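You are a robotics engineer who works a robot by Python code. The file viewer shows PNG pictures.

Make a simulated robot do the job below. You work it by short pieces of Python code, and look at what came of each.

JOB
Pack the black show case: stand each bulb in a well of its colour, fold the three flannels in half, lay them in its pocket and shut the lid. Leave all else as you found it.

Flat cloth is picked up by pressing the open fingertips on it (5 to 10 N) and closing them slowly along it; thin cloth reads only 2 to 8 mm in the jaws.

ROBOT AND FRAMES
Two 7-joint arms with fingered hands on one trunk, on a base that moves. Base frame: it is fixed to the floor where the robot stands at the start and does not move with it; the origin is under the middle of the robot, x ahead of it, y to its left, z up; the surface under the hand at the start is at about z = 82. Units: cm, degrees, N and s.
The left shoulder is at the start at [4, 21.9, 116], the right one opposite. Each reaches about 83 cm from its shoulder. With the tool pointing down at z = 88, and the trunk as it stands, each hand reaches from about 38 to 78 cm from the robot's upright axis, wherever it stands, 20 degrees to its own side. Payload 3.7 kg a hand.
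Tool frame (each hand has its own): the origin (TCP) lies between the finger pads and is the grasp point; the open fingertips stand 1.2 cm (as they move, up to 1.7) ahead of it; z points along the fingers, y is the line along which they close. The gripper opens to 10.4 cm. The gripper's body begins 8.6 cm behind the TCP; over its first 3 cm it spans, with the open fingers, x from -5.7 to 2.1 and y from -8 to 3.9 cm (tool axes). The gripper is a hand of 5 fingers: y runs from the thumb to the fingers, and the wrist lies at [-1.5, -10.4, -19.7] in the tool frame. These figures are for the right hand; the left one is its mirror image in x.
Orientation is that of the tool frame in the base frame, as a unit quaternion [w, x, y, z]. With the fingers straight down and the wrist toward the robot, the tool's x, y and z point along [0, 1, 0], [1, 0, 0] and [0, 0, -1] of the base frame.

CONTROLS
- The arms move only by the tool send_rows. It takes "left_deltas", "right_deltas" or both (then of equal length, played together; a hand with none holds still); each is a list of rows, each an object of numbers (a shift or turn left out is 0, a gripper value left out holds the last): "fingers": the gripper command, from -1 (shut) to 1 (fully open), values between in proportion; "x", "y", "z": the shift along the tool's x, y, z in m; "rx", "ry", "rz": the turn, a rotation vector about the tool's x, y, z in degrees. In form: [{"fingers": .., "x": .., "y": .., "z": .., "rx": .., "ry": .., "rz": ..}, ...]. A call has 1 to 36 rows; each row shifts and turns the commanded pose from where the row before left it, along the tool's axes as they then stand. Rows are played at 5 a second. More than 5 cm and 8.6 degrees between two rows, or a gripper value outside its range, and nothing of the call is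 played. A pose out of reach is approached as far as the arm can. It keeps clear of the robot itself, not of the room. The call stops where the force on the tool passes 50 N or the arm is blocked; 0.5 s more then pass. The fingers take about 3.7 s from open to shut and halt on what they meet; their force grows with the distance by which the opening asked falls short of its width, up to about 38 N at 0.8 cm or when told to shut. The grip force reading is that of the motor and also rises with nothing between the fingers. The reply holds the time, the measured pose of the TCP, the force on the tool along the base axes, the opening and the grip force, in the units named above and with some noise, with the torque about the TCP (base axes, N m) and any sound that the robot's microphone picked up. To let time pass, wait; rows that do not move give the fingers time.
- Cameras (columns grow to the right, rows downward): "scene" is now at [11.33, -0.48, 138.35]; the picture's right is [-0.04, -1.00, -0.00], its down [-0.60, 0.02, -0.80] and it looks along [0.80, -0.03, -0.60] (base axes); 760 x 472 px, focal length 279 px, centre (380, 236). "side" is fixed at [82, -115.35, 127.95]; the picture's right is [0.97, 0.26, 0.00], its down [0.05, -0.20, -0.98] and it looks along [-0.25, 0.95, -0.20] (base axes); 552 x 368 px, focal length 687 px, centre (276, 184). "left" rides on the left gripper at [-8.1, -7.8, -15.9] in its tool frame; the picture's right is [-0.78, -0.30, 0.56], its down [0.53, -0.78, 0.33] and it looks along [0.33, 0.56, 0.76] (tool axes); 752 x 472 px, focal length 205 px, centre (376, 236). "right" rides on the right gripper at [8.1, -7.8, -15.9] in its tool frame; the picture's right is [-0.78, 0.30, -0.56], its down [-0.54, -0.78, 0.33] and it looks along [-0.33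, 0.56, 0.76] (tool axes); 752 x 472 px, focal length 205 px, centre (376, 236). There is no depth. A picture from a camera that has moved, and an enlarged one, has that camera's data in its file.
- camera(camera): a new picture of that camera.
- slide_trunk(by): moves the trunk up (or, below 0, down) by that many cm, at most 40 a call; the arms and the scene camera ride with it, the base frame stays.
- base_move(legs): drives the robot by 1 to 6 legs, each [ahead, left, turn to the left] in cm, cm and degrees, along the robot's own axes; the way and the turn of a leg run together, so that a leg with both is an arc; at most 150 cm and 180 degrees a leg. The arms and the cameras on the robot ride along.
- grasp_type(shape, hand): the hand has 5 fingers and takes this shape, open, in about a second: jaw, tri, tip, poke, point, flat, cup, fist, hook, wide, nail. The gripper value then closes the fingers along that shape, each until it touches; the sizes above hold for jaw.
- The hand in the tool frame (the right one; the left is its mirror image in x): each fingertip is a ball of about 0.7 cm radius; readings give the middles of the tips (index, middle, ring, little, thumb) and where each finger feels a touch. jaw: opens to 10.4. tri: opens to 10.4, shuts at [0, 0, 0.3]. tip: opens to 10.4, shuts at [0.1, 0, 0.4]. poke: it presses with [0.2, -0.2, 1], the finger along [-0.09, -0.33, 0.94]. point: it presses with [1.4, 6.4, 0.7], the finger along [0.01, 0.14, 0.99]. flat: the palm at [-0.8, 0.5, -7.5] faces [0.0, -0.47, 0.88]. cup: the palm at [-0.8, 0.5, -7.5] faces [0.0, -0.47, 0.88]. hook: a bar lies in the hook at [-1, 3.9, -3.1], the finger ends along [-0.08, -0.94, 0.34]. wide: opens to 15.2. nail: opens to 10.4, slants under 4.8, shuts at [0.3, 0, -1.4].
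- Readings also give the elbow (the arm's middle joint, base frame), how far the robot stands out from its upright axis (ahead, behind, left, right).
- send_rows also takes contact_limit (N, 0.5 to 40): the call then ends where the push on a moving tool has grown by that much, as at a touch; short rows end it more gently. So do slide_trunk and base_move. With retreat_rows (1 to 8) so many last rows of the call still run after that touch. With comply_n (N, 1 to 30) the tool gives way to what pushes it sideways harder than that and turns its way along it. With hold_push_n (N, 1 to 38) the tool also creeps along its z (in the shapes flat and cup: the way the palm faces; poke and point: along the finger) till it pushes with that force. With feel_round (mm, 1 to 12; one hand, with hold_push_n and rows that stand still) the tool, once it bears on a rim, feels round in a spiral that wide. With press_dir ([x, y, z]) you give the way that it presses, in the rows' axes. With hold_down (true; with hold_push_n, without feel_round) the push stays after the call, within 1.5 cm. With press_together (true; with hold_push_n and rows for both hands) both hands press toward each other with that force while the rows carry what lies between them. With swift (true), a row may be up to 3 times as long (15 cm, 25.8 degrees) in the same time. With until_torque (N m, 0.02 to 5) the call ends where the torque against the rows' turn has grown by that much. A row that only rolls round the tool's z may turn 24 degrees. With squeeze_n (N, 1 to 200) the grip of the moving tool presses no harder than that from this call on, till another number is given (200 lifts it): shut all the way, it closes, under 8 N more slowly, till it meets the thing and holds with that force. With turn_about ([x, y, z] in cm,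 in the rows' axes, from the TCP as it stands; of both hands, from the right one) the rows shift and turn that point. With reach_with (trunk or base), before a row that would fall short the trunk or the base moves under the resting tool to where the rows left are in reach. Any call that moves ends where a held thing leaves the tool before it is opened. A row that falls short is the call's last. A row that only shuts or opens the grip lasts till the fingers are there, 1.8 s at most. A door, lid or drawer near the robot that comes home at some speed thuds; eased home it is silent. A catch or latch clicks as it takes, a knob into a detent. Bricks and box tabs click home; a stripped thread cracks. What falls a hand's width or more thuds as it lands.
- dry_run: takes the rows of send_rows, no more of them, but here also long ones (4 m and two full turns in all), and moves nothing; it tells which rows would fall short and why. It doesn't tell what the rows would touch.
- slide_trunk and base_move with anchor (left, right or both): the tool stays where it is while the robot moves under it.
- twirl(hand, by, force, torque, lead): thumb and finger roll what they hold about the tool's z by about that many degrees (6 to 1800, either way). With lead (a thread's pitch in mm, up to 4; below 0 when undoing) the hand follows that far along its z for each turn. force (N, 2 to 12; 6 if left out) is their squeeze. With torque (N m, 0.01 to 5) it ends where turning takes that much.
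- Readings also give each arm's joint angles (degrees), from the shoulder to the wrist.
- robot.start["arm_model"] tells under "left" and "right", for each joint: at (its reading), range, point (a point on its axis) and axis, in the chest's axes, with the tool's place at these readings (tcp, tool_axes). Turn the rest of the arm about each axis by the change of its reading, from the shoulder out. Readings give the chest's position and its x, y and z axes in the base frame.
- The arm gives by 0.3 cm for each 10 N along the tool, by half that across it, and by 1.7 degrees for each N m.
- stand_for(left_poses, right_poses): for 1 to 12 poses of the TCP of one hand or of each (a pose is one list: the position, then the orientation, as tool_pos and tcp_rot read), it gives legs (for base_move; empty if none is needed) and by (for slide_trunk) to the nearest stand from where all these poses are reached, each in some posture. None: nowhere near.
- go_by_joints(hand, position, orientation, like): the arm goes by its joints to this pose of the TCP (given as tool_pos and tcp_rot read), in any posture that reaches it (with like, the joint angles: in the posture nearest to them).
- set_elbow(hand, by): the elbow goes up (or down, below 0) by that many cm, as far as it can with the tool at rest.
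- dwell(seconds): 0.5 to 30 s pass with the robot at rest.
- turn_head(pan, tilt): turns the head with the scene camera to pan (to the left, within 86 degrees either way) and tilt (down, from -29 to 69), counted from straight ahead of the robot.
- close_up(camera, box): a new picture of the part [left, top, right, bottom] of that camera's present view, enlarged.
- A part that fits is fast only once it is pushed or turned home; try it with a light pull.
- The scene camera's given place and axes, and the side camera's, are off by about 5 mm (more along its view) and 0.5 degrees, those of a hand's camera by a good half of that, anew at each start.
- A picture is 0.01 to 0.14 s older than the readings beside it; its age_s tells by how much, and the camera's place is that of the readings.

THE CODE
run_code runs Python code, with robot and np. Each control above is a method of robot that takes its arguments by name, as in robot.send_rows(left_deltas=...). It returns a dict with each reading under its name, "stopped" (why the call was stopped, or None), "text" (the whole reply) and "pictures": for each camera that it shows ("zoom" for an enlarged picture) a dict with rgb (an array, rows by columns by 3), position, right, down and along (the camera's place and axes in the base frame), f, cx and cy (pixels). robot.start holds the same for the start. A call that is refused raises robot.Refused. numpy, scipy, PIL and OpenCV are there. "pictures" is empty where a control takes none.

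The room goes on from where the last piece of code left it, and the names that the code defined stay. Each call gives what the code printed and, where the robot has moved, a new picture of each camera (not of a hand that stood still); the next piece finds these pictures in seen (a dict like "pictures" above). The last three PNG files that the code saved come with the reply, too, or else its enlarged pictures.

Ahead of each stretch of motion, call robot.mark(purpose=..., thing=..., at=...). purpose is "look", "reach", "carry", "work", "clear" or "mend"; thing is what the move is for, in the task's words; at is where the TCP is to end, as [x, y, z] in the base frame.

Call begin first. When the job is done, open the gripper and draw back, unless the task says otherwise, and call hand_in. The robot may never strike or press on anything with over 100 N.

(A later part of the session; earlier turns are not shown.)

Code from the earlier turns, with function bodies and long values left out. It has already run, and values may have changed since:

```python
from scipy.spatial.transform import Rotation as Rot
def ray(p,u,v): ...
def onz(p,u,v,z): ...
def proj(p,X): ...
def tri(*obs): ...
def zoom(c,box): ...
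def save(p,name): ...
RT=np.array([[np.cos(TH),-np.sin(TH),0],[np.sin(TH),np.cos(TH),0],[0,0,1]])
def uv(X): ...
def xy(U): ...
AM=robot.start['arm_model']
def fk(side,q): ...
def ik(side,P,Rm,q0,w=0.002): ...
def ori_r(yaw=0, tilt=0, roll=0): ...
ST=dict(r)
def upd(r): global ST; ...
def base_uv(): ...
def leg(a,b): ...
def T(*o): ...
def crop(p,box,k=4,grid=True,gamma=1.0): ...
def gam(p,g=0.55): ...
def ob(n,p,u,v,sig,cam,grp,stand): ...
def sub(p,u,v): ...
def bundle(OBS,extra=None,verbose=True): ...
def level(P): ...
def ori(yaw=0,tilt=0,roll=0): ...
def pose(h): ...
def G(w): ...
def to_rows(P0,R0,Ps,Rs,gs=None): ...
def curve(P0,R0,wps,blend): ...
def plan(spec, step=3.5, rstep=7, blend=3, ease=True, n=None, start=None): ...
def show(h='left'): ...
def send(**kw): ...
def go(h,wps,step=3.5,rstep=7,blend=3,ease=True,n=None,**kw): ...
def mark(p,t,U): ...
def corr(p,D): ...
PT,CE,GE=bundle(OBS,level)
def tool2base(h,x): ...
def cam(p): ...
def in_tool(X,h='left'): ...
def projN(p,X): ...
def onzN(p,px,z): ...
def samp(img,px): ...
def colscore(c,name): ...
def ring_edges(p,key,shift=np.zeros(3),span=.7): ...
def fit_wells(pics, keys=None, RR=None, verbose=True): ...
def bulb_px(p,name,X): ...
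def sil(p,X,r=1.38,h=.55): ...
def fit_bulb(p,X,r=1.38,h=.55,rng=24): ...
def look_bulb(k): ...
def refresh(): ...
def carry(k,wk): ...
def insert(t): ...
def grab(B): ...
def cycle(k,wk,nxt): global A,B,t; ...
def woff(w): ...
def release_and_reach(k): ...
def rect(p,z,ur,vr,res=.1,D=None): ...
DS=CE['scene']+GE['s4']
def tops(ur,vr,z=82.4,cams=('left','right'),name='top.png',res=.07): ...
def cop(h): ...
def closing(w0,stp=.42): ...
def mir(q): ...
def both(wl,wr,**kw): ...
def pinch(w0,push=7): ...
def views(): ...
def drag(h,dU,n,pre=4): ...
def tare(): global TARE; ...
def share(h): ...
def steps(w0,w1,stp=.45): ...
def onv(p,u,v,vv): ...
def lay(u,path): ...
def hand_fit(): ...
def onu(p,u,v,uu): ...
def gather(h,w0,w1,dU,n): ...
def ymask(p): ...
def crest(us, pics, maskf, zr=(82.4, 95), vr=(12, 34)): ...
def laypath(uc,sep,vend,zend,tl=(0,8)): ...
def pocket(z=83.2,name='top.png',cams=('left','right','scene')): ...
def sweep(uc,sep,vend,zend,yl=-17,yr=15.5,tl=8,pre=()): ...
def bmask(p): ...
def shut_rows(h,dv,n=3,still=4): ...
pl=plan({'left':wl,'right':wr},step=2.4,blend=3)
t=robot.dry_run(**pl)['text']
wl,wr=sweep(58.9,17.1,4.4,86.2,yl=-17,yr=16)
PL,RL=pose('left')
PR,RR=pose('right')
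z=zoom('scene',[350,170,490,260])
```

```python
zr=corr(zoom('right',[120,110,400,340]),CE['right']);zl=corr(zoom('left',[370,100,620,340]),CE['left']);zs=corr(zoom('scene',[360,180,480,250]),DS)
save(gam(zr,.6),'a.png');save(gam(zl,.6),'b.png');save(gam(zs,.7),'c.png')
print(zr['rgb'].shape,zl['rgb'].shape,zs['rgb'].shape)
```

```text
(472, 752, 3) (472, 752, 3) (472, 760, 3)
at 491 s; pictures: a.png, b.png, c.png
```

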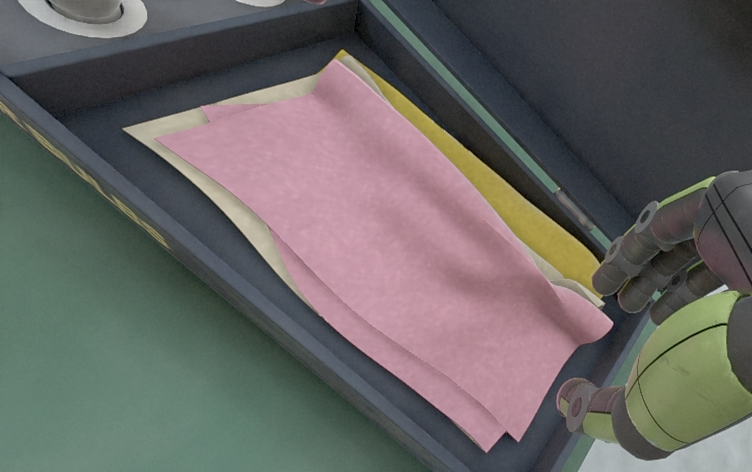

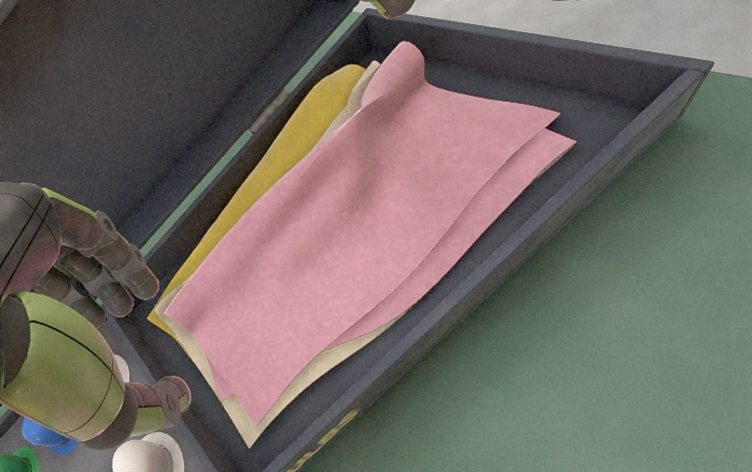

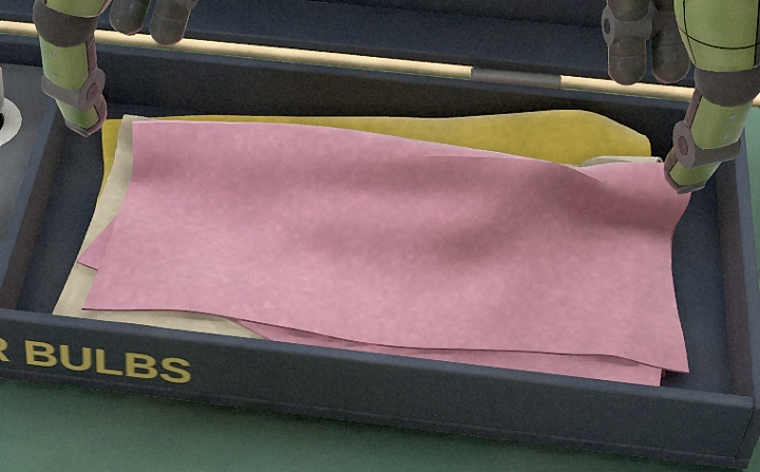

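```python
print('pink L fold',T((zr,335,59),(zl,164,314),(zs,133,121)))
print('beige L fold',T((zr,348,54),(zl,155,310),(zs,123,115)))
print('yellow L fold',T((zr,342,50),(zl,147,318)))
print('pink R fold',T((zr,612,322),(zl,410,42)))
print('beige R fold',T((zr,604,303),(zl,376,60),(zs,661,158)))
print('pink dent',T((zr,550,284),(zl,361,108),(zs,578,166)))
print('pink top L',T((zr,154,139),(zl,256,424),(zs,83,308)))
print('pink bot L',T((zr,201,106),(zl,223,400),(zs,77,261)))
print('pink top R',T((zr,518,442),(zl,561,113),(zs,689,373)))
print('pink bot R',T((zr,486,452),(zl,577,143)))
print('beige top L',T((zr,122,129),(zl,250,448)))
print('yellow peak',T((zl,345,65),(zs,575,111)))
print('case corner FR',T((zl,714,63),(zs,757,400)))
```

```text
pink L fold (array([69.55,  3.49, 87.27]), [0.15, 0.27, 0.13])
beige L fold (array([70.25,  1.88, 86.23]), [0.15, 0.31, 0.19])
yellow L fold (array([70.94,  1.71, 86.07]), [0.22, 0.22])
pink R fold (array([46.66,  3.33, 88.22]), [0.03, 0.03])
beige R fold (array([47.06,  1.05, 86.21]), [0.24, 0.2, 0.16])
pink dent (array([51.03,  3.81, 87.45]), [0.41, 0.24, 0.37])
pink top L (array([70.09, 12.36, 84.58]), [0.32, 0.44, 0.14])
pink bot L (array([70.82,  9.82, 84.72]), [0.24, 0.37, 0.16])
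pink top R (array([45.65, 11.31, 83.84]), [0.28, 0.29, 0.1])
pink bot R (array([47.3 , 13.08, 84.55]), [0.21, 0.21])
beige top L (array([70.99, 13.07, 84.98]), [0.26, 0.26])
yellow peak (array([51.06,  3.24, 90.46]), [0.45, 0.45])
case corner FR (array([43.73, 14.95, 86.72]), [0.12, 0.12])
at 491 s; pictures: none, as the robot has not moved
```

```python
zl=corr(zoom('left',[160,120,300,260]),CE['left']);zs=corr(zoom('scene',[335,90,415,140]),DS);zd=zoom('side',[335,175,425,235])
save(gam(zl,.6),'a.png');save(gam(zs,.6),'b.png');save(gam(zd,.7),'c.png')
print(zl['rgb'].shape,zs['rgb'].shape,zd['rgb'].shape)
```

```text
(472, 752, 3) (472, 760, 3) (368, 552, 3)
at 491 s; pictures: a.png, b.png, c.png
```

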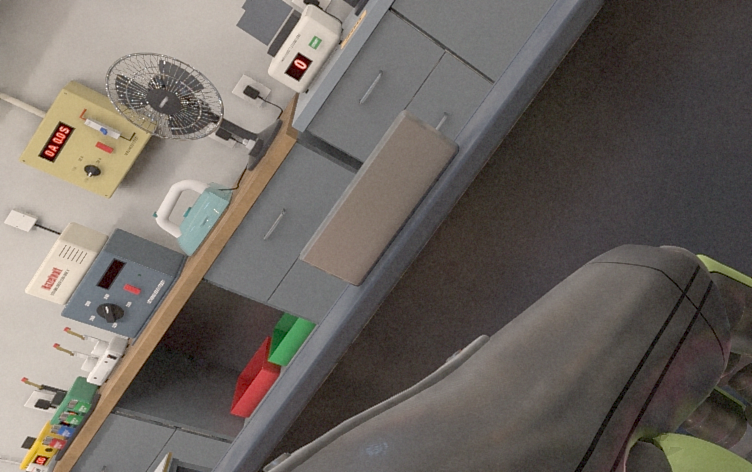

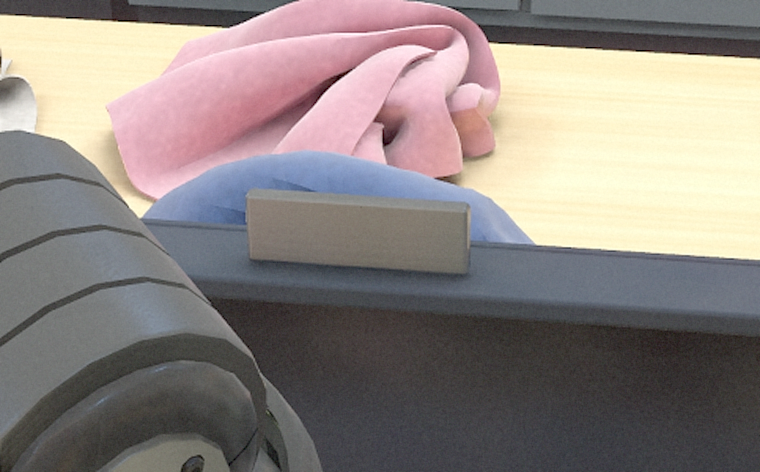

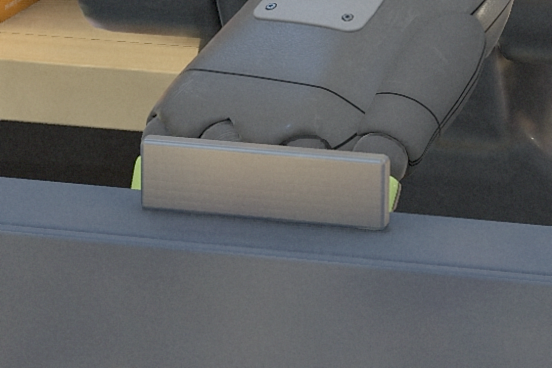

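```python
for nm,a,b in [('BL',(249,260),(357,285)),('BR',(467,274),(457,149)),('TL',(247,197),(301,259)),('TR',(468,211),(408,115))]:
    print(nm,T((zs,*a),(zl,*b)))
print('side: top/bottom on v=-7.2',onv(zd,143,139,-7.2),onv(zd,143,208,-7.2),onv(zd,387,158,-7.2),onv(zd,387,229,-7.2))
zr2=corr(zoom('right',[330,170,410,230]),CE['right']);zl2=corr(zoom('left',[410,135,480,185]),CE['left']);zs2=corr(zoom('scene',[420,172,496,204]),DS)
save(np.hstack([gam(zr2,.55),gam(zl2,.55)]),'a.png');save(gam(zs2,.6),'b.png')
zr3=corr(zoom('right',[460,140,560,220]),CE['right']);zs3=corr(zoom('scene',[455,110,515,150]),DS)
save(np.hstack([gam(zr3,.55),gam(zs3,.6)]),'c.png')
```

```text
BL (array([ 76.24,  -6.25, 104.38]), [0.09, 0.09])
BR (array([ 70.26,  -5.96, 104.5 ]), [0.03, 0.03])
TL (array([ 76.22,  -6.35, 106.02]), [0.08, 0.08])
TR (array([ 70.31,  -6.48, 105.95]), [0.04, 0.04])
side: top/bottom on v=-7.2 [ 70.17  -7.2  105.63] [ 70.22  -7.2  103.94] [ 76.09  -7.2  105.7 ] [ 76.15  -7.2  104.  ]
at 491 s; pictures: a.png, b.png, c.png
```

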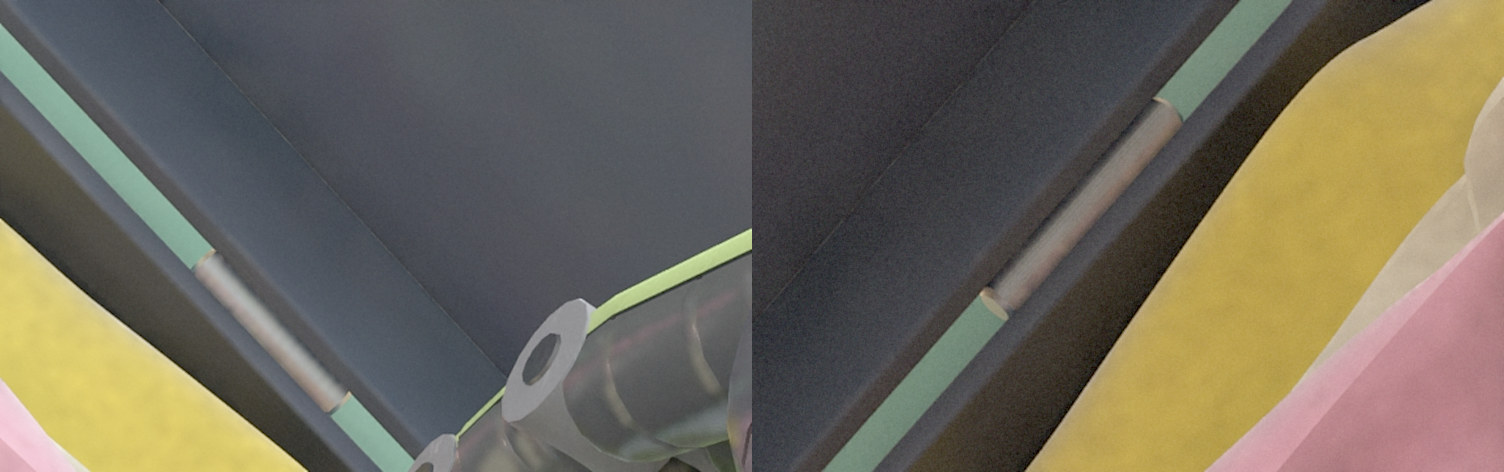

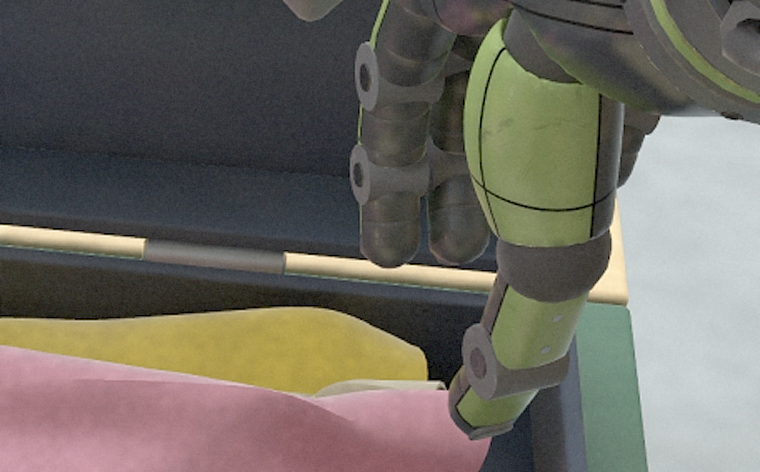

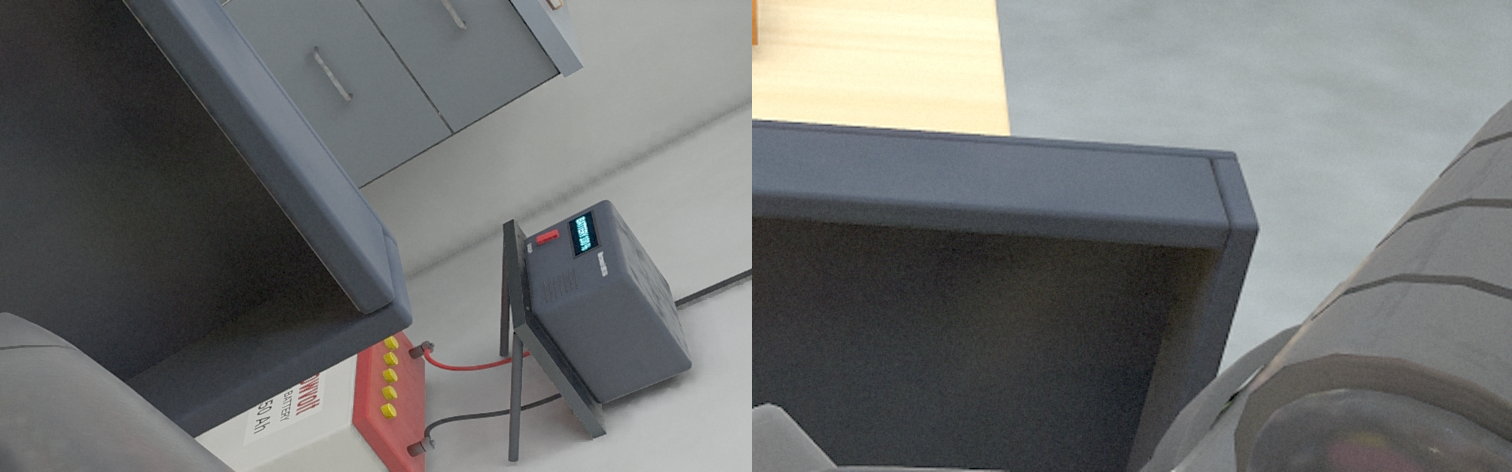

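```python
print('hinge L',T((zr2,205,260),(zl2,994-752,303),(zs2,145,250)))
print('hinge R',T((zr2,340,401),(zl2,1168-752,108),(zs2,284,264)))
print('hinge L (left+scene)',T((zl2,994-752,303),(zs2,145,250)),T((zl2,1168-752,108),(zs2,284,264)))
print('lid rim corner',T((zr3,410,320),(zs3,1256-752,229)))
print('lid outer corner',T((zr3,396,237),(zs3,1236-752,153)))
HG=np.array([-3.1,86.5])
def lidpt(r_,d_,a):
    a=np.radians(a);return HG+r_*np.array([np.cos(a),np.sin(a)])+d_*np.array([-np.sin(a),np.cos(a)])
for a0 in (95,96,97,98):
    a=np.radians(a0);q=np.array([-6.15,104.4])-HG;print(a0,'tab base r,d',q@[np.cos(a),np.sin(a)],q@[-np.sin(a),np.cos(a)])
print(ST['left_joint angles'],uv(ST['left_elbow']),ST['chest'] if 'chest' in ST else [k for k in ST if 'chest' in k])
```

```text
hinge L (array([55.39, -2.62, 86.86]), [0.17, 0.21, 0.17])
hinge R (array([51.52, -2.71, 86.79]), [0.21, 0.2, 0.19])
hinge L (left+scene) (array([55.16, -3.44, 86.19]), [0.1, 0.1]) (array([51.25, -3.29, 86.33]), [0.12, 0.12])
lid rim corner (array([ 43.42,  -5.17, 104.37]), [0.13, 0.13])
lid outer corner (array([ 43.44,  -9.11, 104.08]), [0.2, 0.2])
95 tab base r,d 18.097710111222607 1.478306033996741
96 tab base r,d 18.12075374005844 1.1622322883822347
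97 tab base r,d 18.13827761176537 0.8458045155538944
98 tab base r,d 18.150276388402315 0.5291191024766192
[71.3, 28.5, -63.9, 81.7, 50.5, -68.6, 31.6] [ 93.04  40.8  108.  ] ['chest position', 'chest axes']
at 491 s; pictures: none, as the robot has not moved
```

```python
HG=np.array([-3.2,86.3])
def tabpose(a,tilt,r_=19.25,d_=1.6,u=72.5,yaw=0):
    R=ori(yaw,tilt);c=lidpt(r_,d_,a);return np.array([u,c[0],c[1]])-R@np.array([0,0,.3]),R
print(tabpose(95.7,-5.7)[0],tabpose(0,60)[0])
for t in (-5,5,10,15,20):
    P,R=tabpose(95.7,t)
    pl=plan({'left':[([70,5,108],ori(-5,t)),(P+[0,0,3],R),(P,R)]},step=4.5,blend=1)
    print(t,robot.dry_run(**pl)['text'].replace('\n',' | ')[:420])
def q4(P,R):
    q=Rot.from_matrix(RT@R).as_quat();return [float(x) for x in xy(P)]+[float(q[3]),float(q[0]),float(q[1]),float(q[2])]
ps=[q4(*tabpose(a,t)) for a,t in [(95.7,0),(60,30),(30,55),(0,60)]]
r_=robot.stand_for(left_poses=ps);print(r_['text'] if isinstance(r_,dict) else r_)
print(uv(ST['chest position']),ST['chest axes'])
```

```text
[ 72.5   -6.73 105.59] [72.5  16.31 88.05]
-5 left hand would fall short: row 6, 7, 8 (row 6: the arm is stretched; short by 1.6 cm and 1.0 degrees; no clear posture reaches the last pose from here; it does with the base 20.0 cm ahead and 0.0 to the left; with reach_with the robot looks for a place from which the rows are in reach) | left fingertips at the last pose, as now bent (base frame): [[69.7, -19.6, 105.0], [71.4, -19.8, 105.0], [73.1, -20.2, 105.4], [74
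5 left hand would fall short: row 7, 8 (row 7: the arm is stretched; short by 1.6 cm and 1.0 degrees; no clear posture reaches the last pose from here; it does with the base 10.0 cm ahead and 0.0 to the left; it does with the tool turned by [-30.0, 4.0, 0.0] degrees about the base axes; with reach_with the robot looks for a place from which the rows are in reach) | left fingertips at the last pose, as now bent (base fr
10 left hand would fall short: row 8 (row 8: the arm is stretched; short by 1.5 cm and 0.0 degrees; no clear posture reaches the last pose from here; it does with the base 10.0 cm ahead and 0.0 to the left; it does with the tool turned by [-30.0, 4.0, 0.0] degrees about the base axes; with reach_with the robot looks for a place from which the rows are in reach) | left fingertips at the last pose, as now bent (base frame
15 every row is in reach | left fingertips at the last pose, as now bent (base frame): [[69.7, -19.6, 105.9], [71.4, -19.7, 105.9], [73.1, -20.0, 106.3], [74.5, -20.0, 107.6], [71.1, -14.3, 104.6]]
20 every row is in reach | left fingertips at the last pose, as now bent (base frame): [[69.8, -19.5, 106.2], [71.4, -19.7, 106.2], [73.1, -19.9, 106.6], [74.6, -19.8, 107.9], [71.1, -14.4, 104.4]]
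legs: [[22.5, 15.0, 0.0]]
by: 0.0
[ 57.55  71.92 116.37] [[-0.1422, -0.9898, -0.0034], [0.9898, -0.1422, -0.0001], [-0.0004, -0.0034, 1.0]]
at 491 s; pictures: scene, side
```

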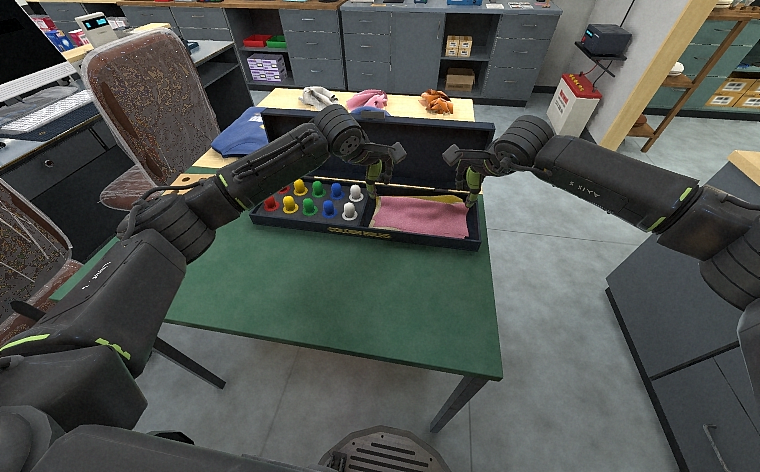

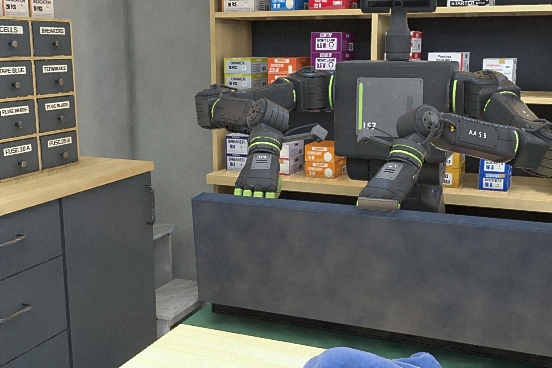

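```python
print(AM['left']['range'])
def chestframe(b,z=116.37):
    h=np.radians(b[2]);Rc=np.array([[np.cos(h),-np.sin(h),0],[np.sin(h),np.cos(h),0],[0,0,1]])
    return np.array([b[0],b[1],z])+Rc@np.array([.43,0,0]),Rc
c,Rc=chestframe(base_uv());p,Rm,pts=fk('left',np.array(ST['left_joint angles']));print(c+Rc@p,pose('left')[0],[np.round(c+Rc@x,1) for x in pts])
def tilt_of(a): return float(np.interp(a,[0,20,35,95.7],[60,58,52,2]))
for b in ([57.5,72.4,-90],[60,70.5,-102],[61,69.5,-104]):
    c,Rc=chestframe(b);q=np.array(ST['left_joint angles']);print(b)
    for a in (95.7,80,60,40,20,0):
        P,R=tabpose(a,tilt_of(a));q,e=ik('left',Rc.T@(P-c),Rc.T@R,q);_,_,pts=fk('left',q)
        print('  ',a,np.round(q),'err %.2f'%e,'elbow',np.round(c+Rc@pts[3]),'wrist',np.round(c+Rc@pts[5]))
```

```text
[[-66.0, 170.0], [-23.0, 147.0], [-147.0, 147.0], [2.0, 144.0], [-164.0, 164.0], [-115.0, 115.0], [-172.0, 172.0]]
[68.38  9.17 95.37] [68.48  9.02 95.02] [array([ 72.6,  68.2, 116.4]), array([ 79.5,  68.2, 116.4]), array([ 84. ,  60.2, 113.7]), array([ 93. ,  40.6, 108.1]), array([ 87.5,  32.9, 109.7]), array([ 73.3,  19.8, 114.4]), array([ 72.2,  16.4, 110.2])]
[57.5, 72.4, -90]
   95.7 [ 95.  -2. -60.   8.  55. -55.  10.] err 2.46 elbow [ 77.  37. 120.] wrist [ 74.   8. 124.]
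   80 [ 83.  20. -62.  59.  41. -65.  37.] err 0.00 elbow [ 89.  38. 114.] wrist [ 74.  14. 122.]
   60 [ 68.  33. -60.  95.  17. -66.  57.] err 0.00 elbow [ 96.  42. 107.] wrist [ 74.  24. 115.]
   40 [ 50.  40. -61. 111. -16. -63.  75.] err 0.00 elbow [ 98.  48. 101.] wrist [ 74.  32. 106.]
   20 [ 38.  41. -66. 111. -45. -62.  92.] err 0.00 elbow [99. 52. 97.] wrist [74. 37. 96.]
   0 [ 32.  39. -70. 104. -59. -62. 104.] err 0.00 elbow [98. 54. 95.] wrist [74. 39. 89.]
[60, 70.5, -102]
   95.7 [ 89.  23. -62.  42.  50. -72.  27.] err 0.00 elbow [ 85.  30. 117.] wrist [ 74.   4. 125.]
   80 [ 79.  39. -60.  81.  39. -75.  48.] err 0.00 elbow [ 94.  33. 112.] wrist [ 74.  14. 122.]
   60 [ 66.  50. -61. 111.  17. -75.  67.] err 0.00 elbow [ 99.  37. 108.] wrist [ 74.  24. 115.]
   40 [ 50.  55. -66. 124. -17. -76.  85.] err 0.00 elbow [102.  41. 104.] wrist [ 74.  32. 106.]
   20 [ 39.  54. -75. 123. -45. -80.  98.] err 0.00 elbow [102.  44. 101.] wrist [74. 37. 96.]
   0 [ 33.  51. -80. 114. -57. -81. 108.] err 0.00 elbow [101.  45.  98.] wrist [74. 39. 89.]
[61, 69.5, -104]
   95.7 [ 87.  28. -61.  51.  49. -76.  32.] err 0.00 elbow [ 87.  29. 116.] wrist [ 74.   4. 125.]
   80 [ 78.  42. -60.  86.  38. -77.  51.] err 0.00 elbow [ 95.  32. 112.] wrist [ 74.  14. 122.]
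   60 [ 65.  53. -61. 114.  16. -78.  69.] err 0.00 elbow [100.  36. 109.] wrist [ 74.  24. 115.]
   40 [ 51.  57. -68. 127. -18. -80.  86.] err 0.00 elbow [103.  39. 105.] wrist [ 74.  32. 106.]
   20 [ 39.  55. -77. 125. -46. -84.  98.] err 0.00 elbow [102.  42. 101.] wrist [74. 37. 96.]
   0 [ 33.  51. -82. 116. -57. -86. 107.] err 0.00 elbow [101.  43.  99.] wrist [74. 39. 89.]
at 491 s; pictures: none, as the robot has not moved
```

```python
A_=base_uv();B_=np.array([60,70.5,-102.])
cA,RA=chestframe(A_);cB,RB=chestframe(B_)
Ppre=np.array([72.5,5,110.]);Rpre=ori(0,8)
P0_=cA+RA@RB.T@(Ppre-cB);R0_=RA@RB.T@Rpre;print(P0_)
pl=plan({'left':[([72,10,102],ori(-8,5),G(3.5)),(P0_,R0_,G(3.5))],'right':[([46,14,99],ori(14,2),G(8)),([36,30,101],ori(10,0),G(8))]},step=3.5,blend=3)
t=robot.dry_run(**pl)['text'];print(t.split('\n')[0])
if t.startswith('every row'):
    mark('reach','lid',tabpose(95.7,2)[0])
    r=send(**pl)
    r=upd(robot.base_move(legs=[leg(base_uv(),B_)]));print(r['stopped'],base_uv());show('left');show('right')
    print(ST['left_joint angles'],uv(ST['left_elbow']),uv(ST['right_elbow']))
```

```text
[ 83.19  10.84 110.  ]
every row is in reach
left t 494.3 P [ 83.16  10.77 110.05] ytr [11.52  7.81  0.23] F [ 0.58 -0.52  1.  ] open 3.43 gf 0.2 stop None
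right t 494.3 P [ 35.94  29.97 101.06] ytr [10.49 -0.   -0.11] F [ 0.47 -0.44 -1.1 ] open 8.18 gf 0.1 stop None
   > left joints allow a turn about the tool's z of: [110.0, -110.0]
   > right joints allow a turn about the tool's z of: [320.0, -30.0]
None [  60.46   70.53 -101.8 ]
left t 495.9 P [ 72.6    4.94 110.  ] ytr [-0.32  7.81  0.12] F [ 0.55 -1.03  1.  ] open 3.43 gf 0.1 stop None
right t 495.9 P [ 30.33  33.39 101.02] ytr [-1.44  0.01 -0.11] F [ 0.24 -0.27 -1.4 ] open 8.18 gf 0.2 stop None
[83.1, 41.4, -56.8, 90.3, 47.7, -90.3, 47.7] [ 94.99  33.69 114.49] [  7.09  63.07 116.71]
at 496 s; pictures: scene, right, left, side
```

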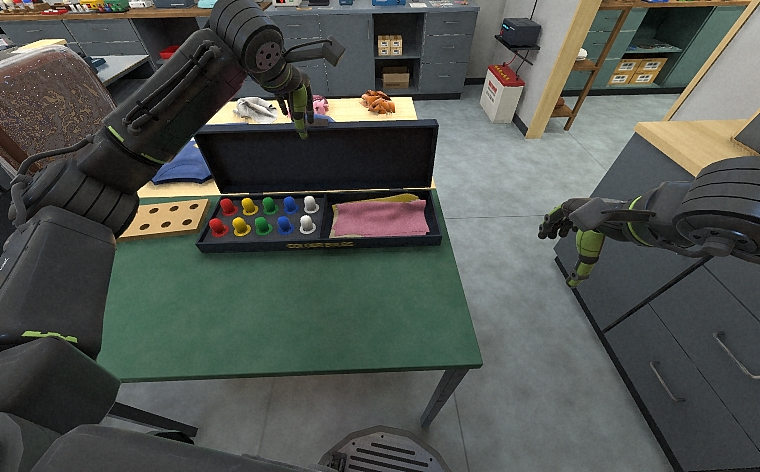

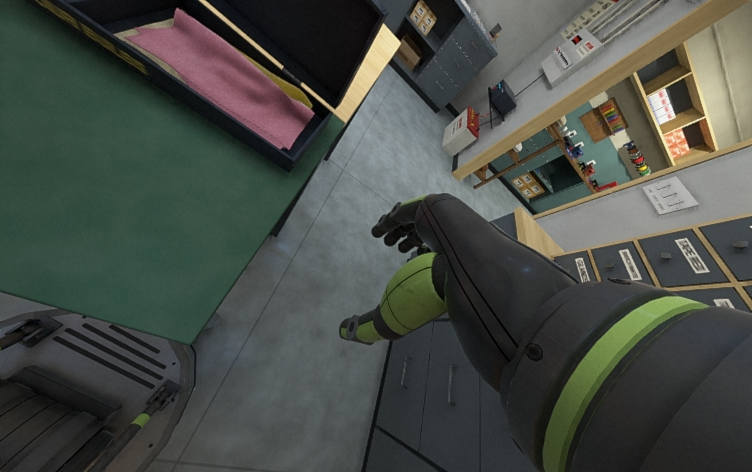

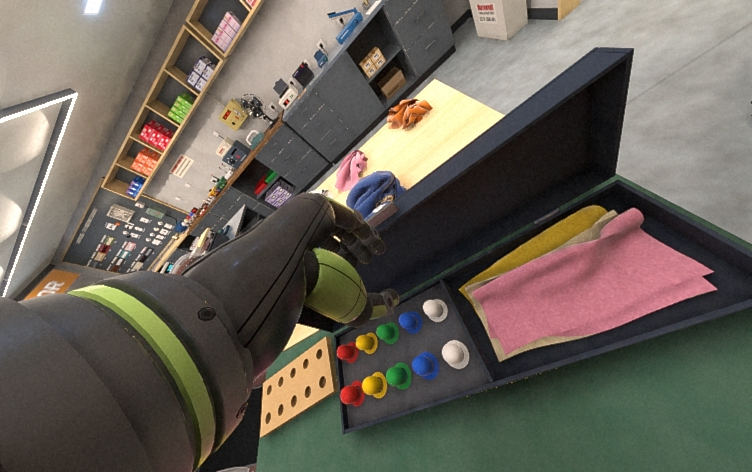

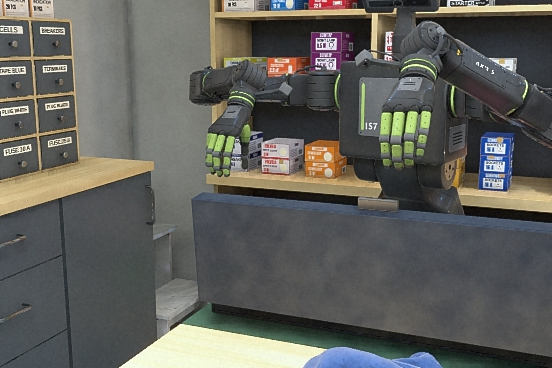

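```python
z=zoom('scene',[190,180,450,260]);save(gam(z,.75),'a.png')
zl=corr(zoom('left',[350,175,430,235]),CE['left']);zs=corr(zoom('scene',[280,105,350,140]),DS)
save(np.hstack([gam(zl,.6),gam(zs,.6)]),'b.png')
z=zoom('right',[100,0,340,180]);save(gam(z,.6),'c.png')
for X in ([70.3,-6.15,104.4],[70.3,-6.4,106.0],[76.25,-6.15,104.4],[76.25,-6.4,106.0]):
    print(X,proj(zl,xy(X)),proj(zs,xy(X))+[752,0])
```

```text
[70.3, -6.15, 104.4] [442.71 271.13] [1278.92  271.92]
[70.3, -6.4, 106.0] [390.76 214.64] [1269.27  197.38]
[76.25, -6.15, 104.4] [193.7  451.22] [1014.89  278.69]
[76.25, -6.4, 106.0] [137.6  403.94] [1001.23  204.17]
at 496 s; pictures: a.png, b.png, c.png
```

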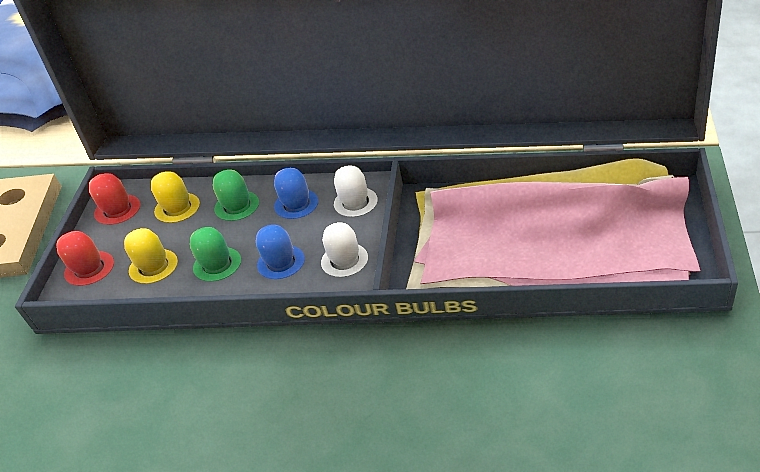

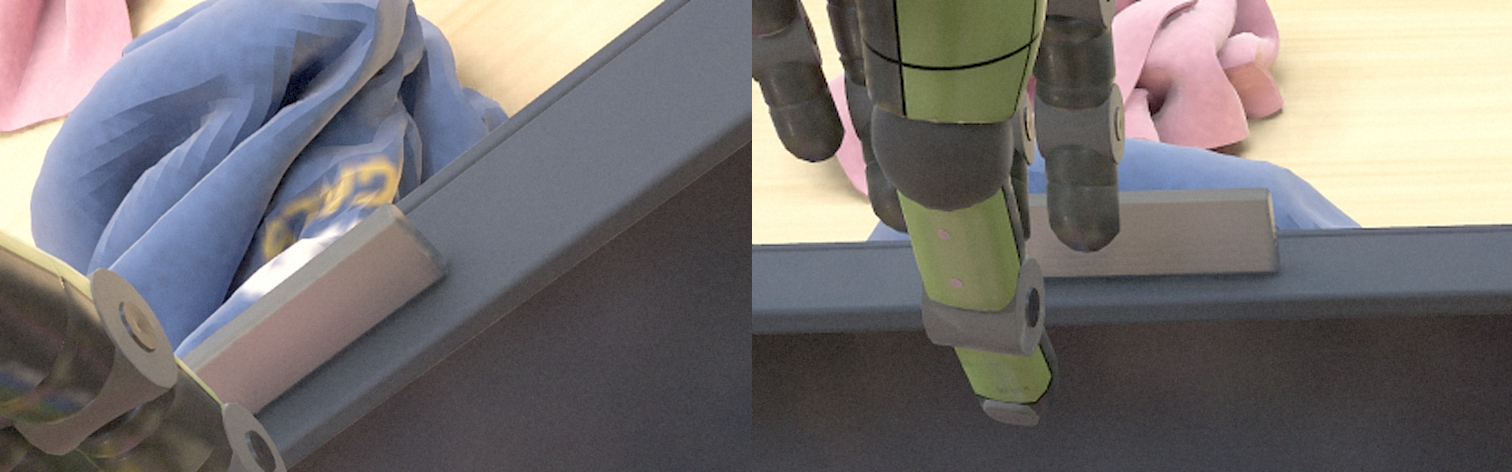

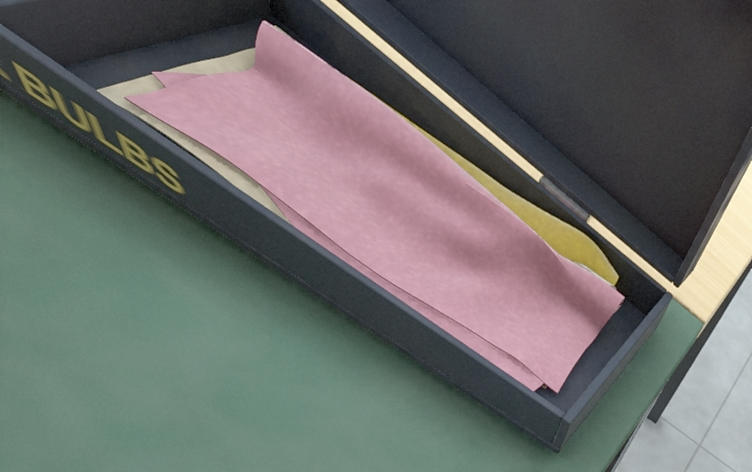

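```python
P,R=tabpose(95.7,1,r_=19.3)
pl=plan({'left':[(P+[0,1.0,3.2],ori(0,4),G(3.4)),(P,R,G(3.4))]},step=2.4,blend=1.5)
t=robot.dry_run(**pl)['text'];print(t.split('\n')[0])
if t.startswith('every row'):
    mark('reach','lid',P)
    r=send(**pl)
    Pm,Rm=pose('left');print(np.array(ST['left_fingertips'])@Rm.T+Pm)
    save(gam(zoom('left',[320,200,460,340]),.6),'a.png');save(gam(zoom('side',[335,165,425,235]),.7),'b.png');save(gam(zoom('scene',[285,90,355,140]),.6),'c.png')
```

```text
every row is in reach
left t 497.9 P [ 72.44  -6.74 105.73] ytr [-0.17  1.05 -0.15] F [ 0.61 -0.72  1.3 ] open 3.32 gf 0.0 stop None
   > left joints allow a turn about the tool's z of: [30.0, -30.0]
[[ 71.79  -9.13 105.46]
 [ 73.59  -9.1  105.36]
 [ 75.22  -9.26 105.79]
 [ 76.76  -9.38 107.12]
 [ 72.42  -4.17 105.38]]
at 498 s; pictures: scene, left, side, a.png, b.png, c.png
```

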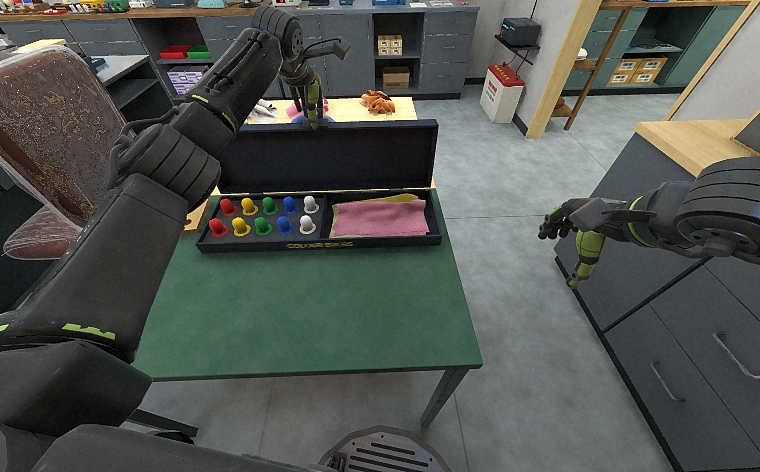

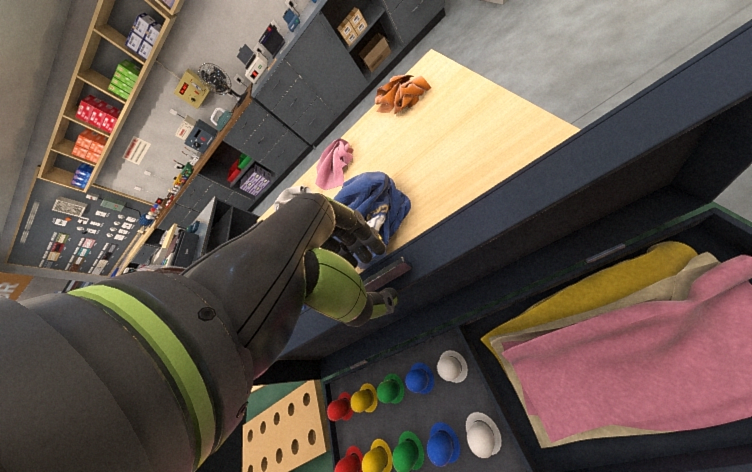

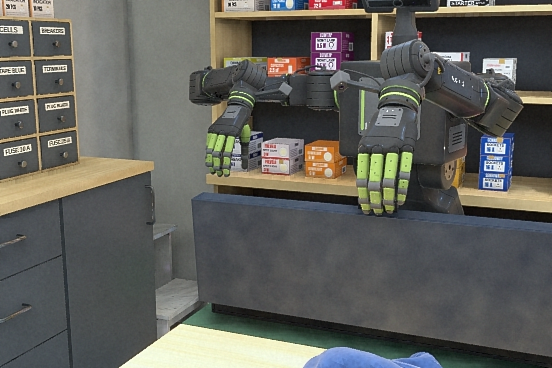

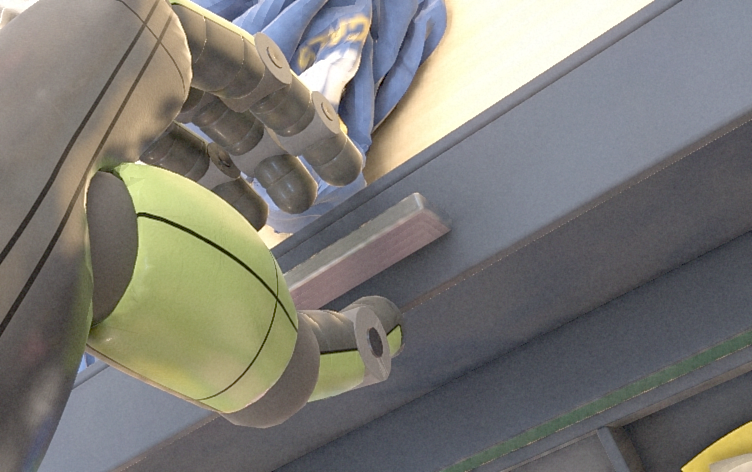

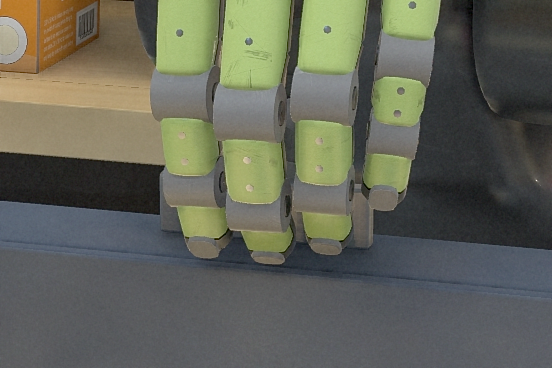

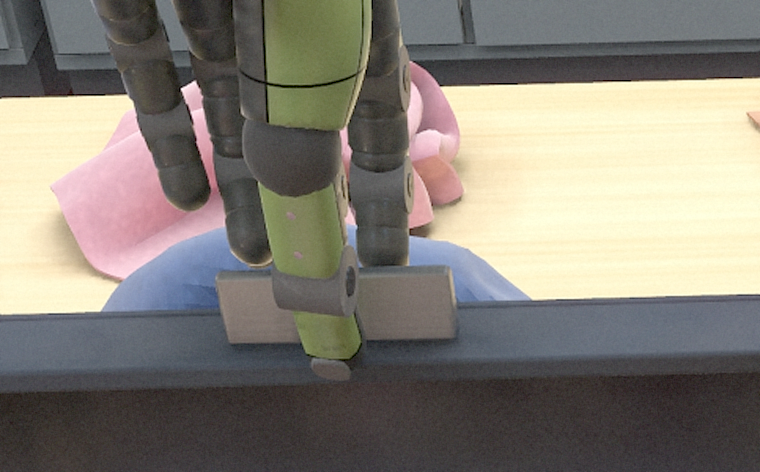

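```python
mark('work','lid',tabpose(0,52)[0])
r=send(left_deltas=[dict(fingers=-1,z=-.0015)]+[{}]*7,squeeze_n=9)
Pm,Rm=pose('left');tips=np.array(ST['left_fingertips'])@Rm.T+Pm;print(tips)
c=(tips[:2].mean(0)+tips[4])/2;q=c[1:]-HG;print('pinch r',np.linalg.norm(q),'ang',np.degrees(np.arctan2(q[1],q[0])), 'in tool',Rm.T@(c-Pm))
save(gam(zoom('left',[320,200,460,340]),.6),'a.png');save(gam(zoom('side',[335,165,425,235]),.7),'b.png');save(gam(zoom('scene',[285,90,355,140]),.6),'c.png')
```

```text
left t 500.0 P [ 72.45  -6.67 105.8 ] ytr [-0.29  1.05 -0.15] F [0.25 1.75 0.9 ] open 0.41 gf 9.4 stop None
   > left_mean force: [0.38, 0.88, 1.11]
   > left_touch: [[-0.59, -0.07, 0.32], [1.1, -0.1, 0.19], [2.68, -0.13, -0.01], -, [-0.01, -0.71, 0.29]]
   > right_mean force: [-0.03, -0.5, -1.22]
   > left joints allow a turn about the tool's z of: [30.0, -30.0]
[[ 71.83  -7.11 105.48]
 [ 73.5   -7.19 105.53]
 [ 75.21  -7.11 105.64]
 [ 76.74  -6.94 106.97]
 [ 72.51  -5.39 105.46]]
pinch r 19.42399580761286 ang 99.09632516578955 in tool [ 0.13 -0.41  0.31]
at 500 s; pictures: scene, left, side, a.png, b.png, c.png
```

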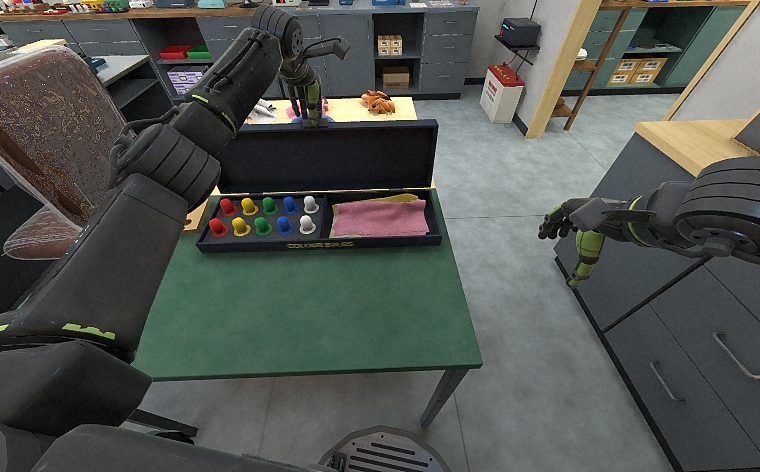

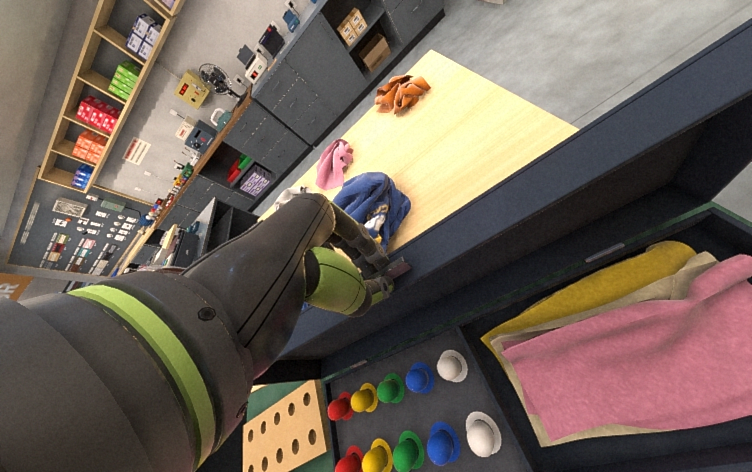

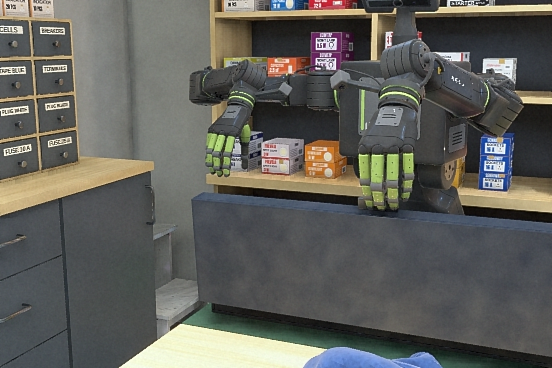

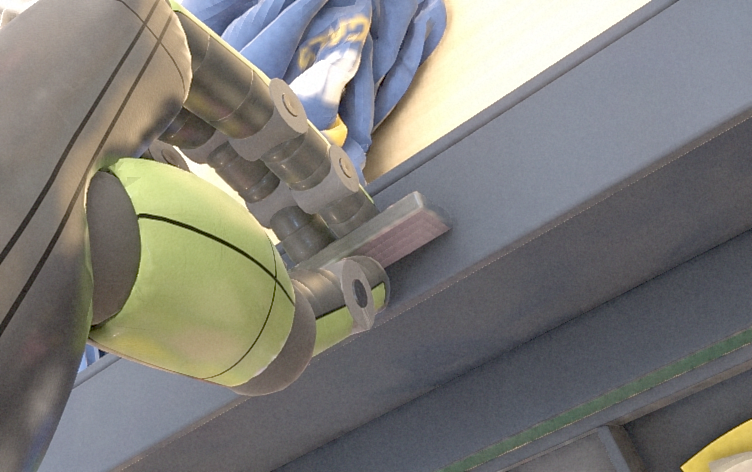

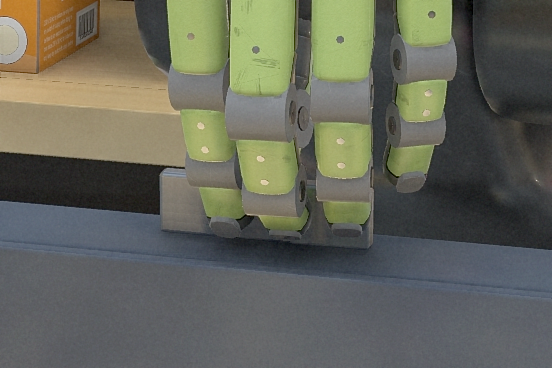

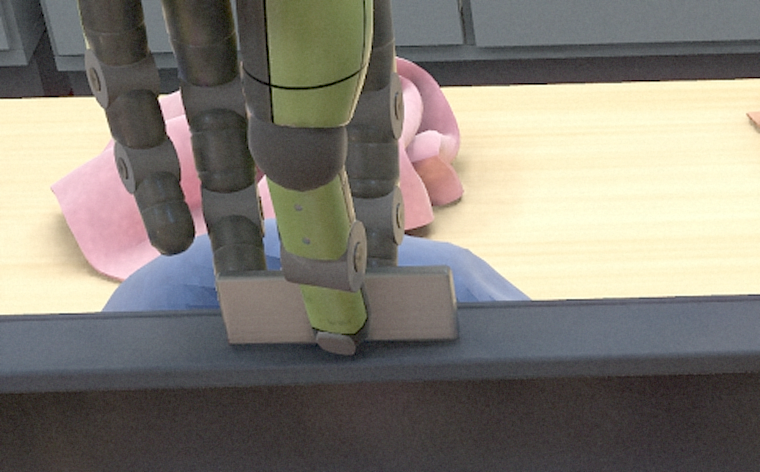

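```python
HG=np.array([-2.9,86.4]);CT=np.array([0,-.41,.31])
Pm,Rm=pose('left');c0=Pm+Rm@CT;q0_=c0[1:]-HG
def arcpose(a,tilt,ct=CT,q=None):
    q=q0_ if q is None else q
    d=np.radians(a-95.7);c=HG+np.array([[np.cos(d),-np.sin(d)],[np.sin(d),np.cos(d)]])@q
    R=ori(-.2,tilt);return np.array([c0[0],c[0],c[1]])-R@ct,R
def tl(a): return float(np.interp(a,[40,95.7],[52,1]))
def arcrows(As,tilts,gs=None,cts=None):
    Ps,Rs=zip(*[arcpose(a,t,CT if cts is None else cts[i]) for i,(a,t) in enumerate(zip(As,tilts))])
    return to_rows(*pose('left'),np.array(Ps),np.array(Rs),gs or [None]*len(As))
As=np.linspace(95.7,81,7)[1:]
r=send(left_deltas=arcrows(As,[tl(a) for a in As]),contact_limit=12)
print(r['text'])
```

```text
left t 502.4 P [ 72.5   -1.6  106.09] ytr [-0.04 14.5   0.24] F [ 1.12 -1.46  0.6 ] open 0.32 gf 9.3 stop None
   > left_touch: [[-0.66, -0.06, 0.3], [1.06, -0.04, 0.16], [2.87, -0.13, 0.13], -, [0.0, -0.76, 0.31]]
   > left joints allow a turn about the tool's z of: [90.0, -90.0]
time: 502.4
left_tool_pos: [71.53, -11.92, 106.09]
left_tcp_rot: [0.126, 0.989, -0.071, -0.007]
left_force: [0.9, -1.6, 0.6]
left_torque: [0.19, -0.02, -0.15]
left_opening: 0.32
left_finger_force: 9.3
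left_shape: jaw
left_fingertips: [[-0.62, 0.43, 0.33], [1.05, 0.51, 0.28], [2.8, 0.4, 0.11], [4.29, 0.27, -1.18], [-0.01, -1.16, 0.26]]
left_touch: [[-0.66, -0.06, 0.3], [1.06, -0.04, 0.16], [2.87, -0.13, 0.13], -, [0.0, -0.76, 0.31]]
left_joint angles: [78.8, 38.2, -59.1, 80.3, 38.8, -75.6, 46.2]
left_elbow: [97.1, 19.5, 112.4]
right_tool_pos: [34.81, 28.76, 101.03]
right_tcp_rot: [0.0, 0.996, -0.084, -0.001]
right_force: [0.4, -0.3, -1.2]
right_torque: [-0.05, 0.05, -0.01]
right_opening: 8.18
right_finger_force: 0.1
right_shape: jaw
right_fingertips: [[0.58, 4.68, 0.42], [-1.12, 4.74, 0.34], [-2.9, 4.65, 0.08], [-4.22, 4.48, -1.39], [0.01, -4.79, 0.23]]
right_joint angles: [89.8, 67.1, -79.5, 131.9, -113.6, 76.4, -123.6]
right_elbow: [16.0, 61.4, 116.71]
left joints allow a turn about the tool's z of: [90.0, -90.0]
trunk travel left (down, up): [-40.1, 7.0]
robot x, y, heading: [69.91, 61.18, -110.0]
stands out: [72.0, 34.0, 48.0, 57.0]
chest position: [69.46, 60.93, 116.36]
chest axes: [[-0.3424, -0.9396, -0.0024], [0.9396, -0.3424, 0.0], [-0.0009, -0.0022, 1.0]]
head pan, tilt: [10.1, 48.0]
at 502 s; pictures: scene, left, side
```

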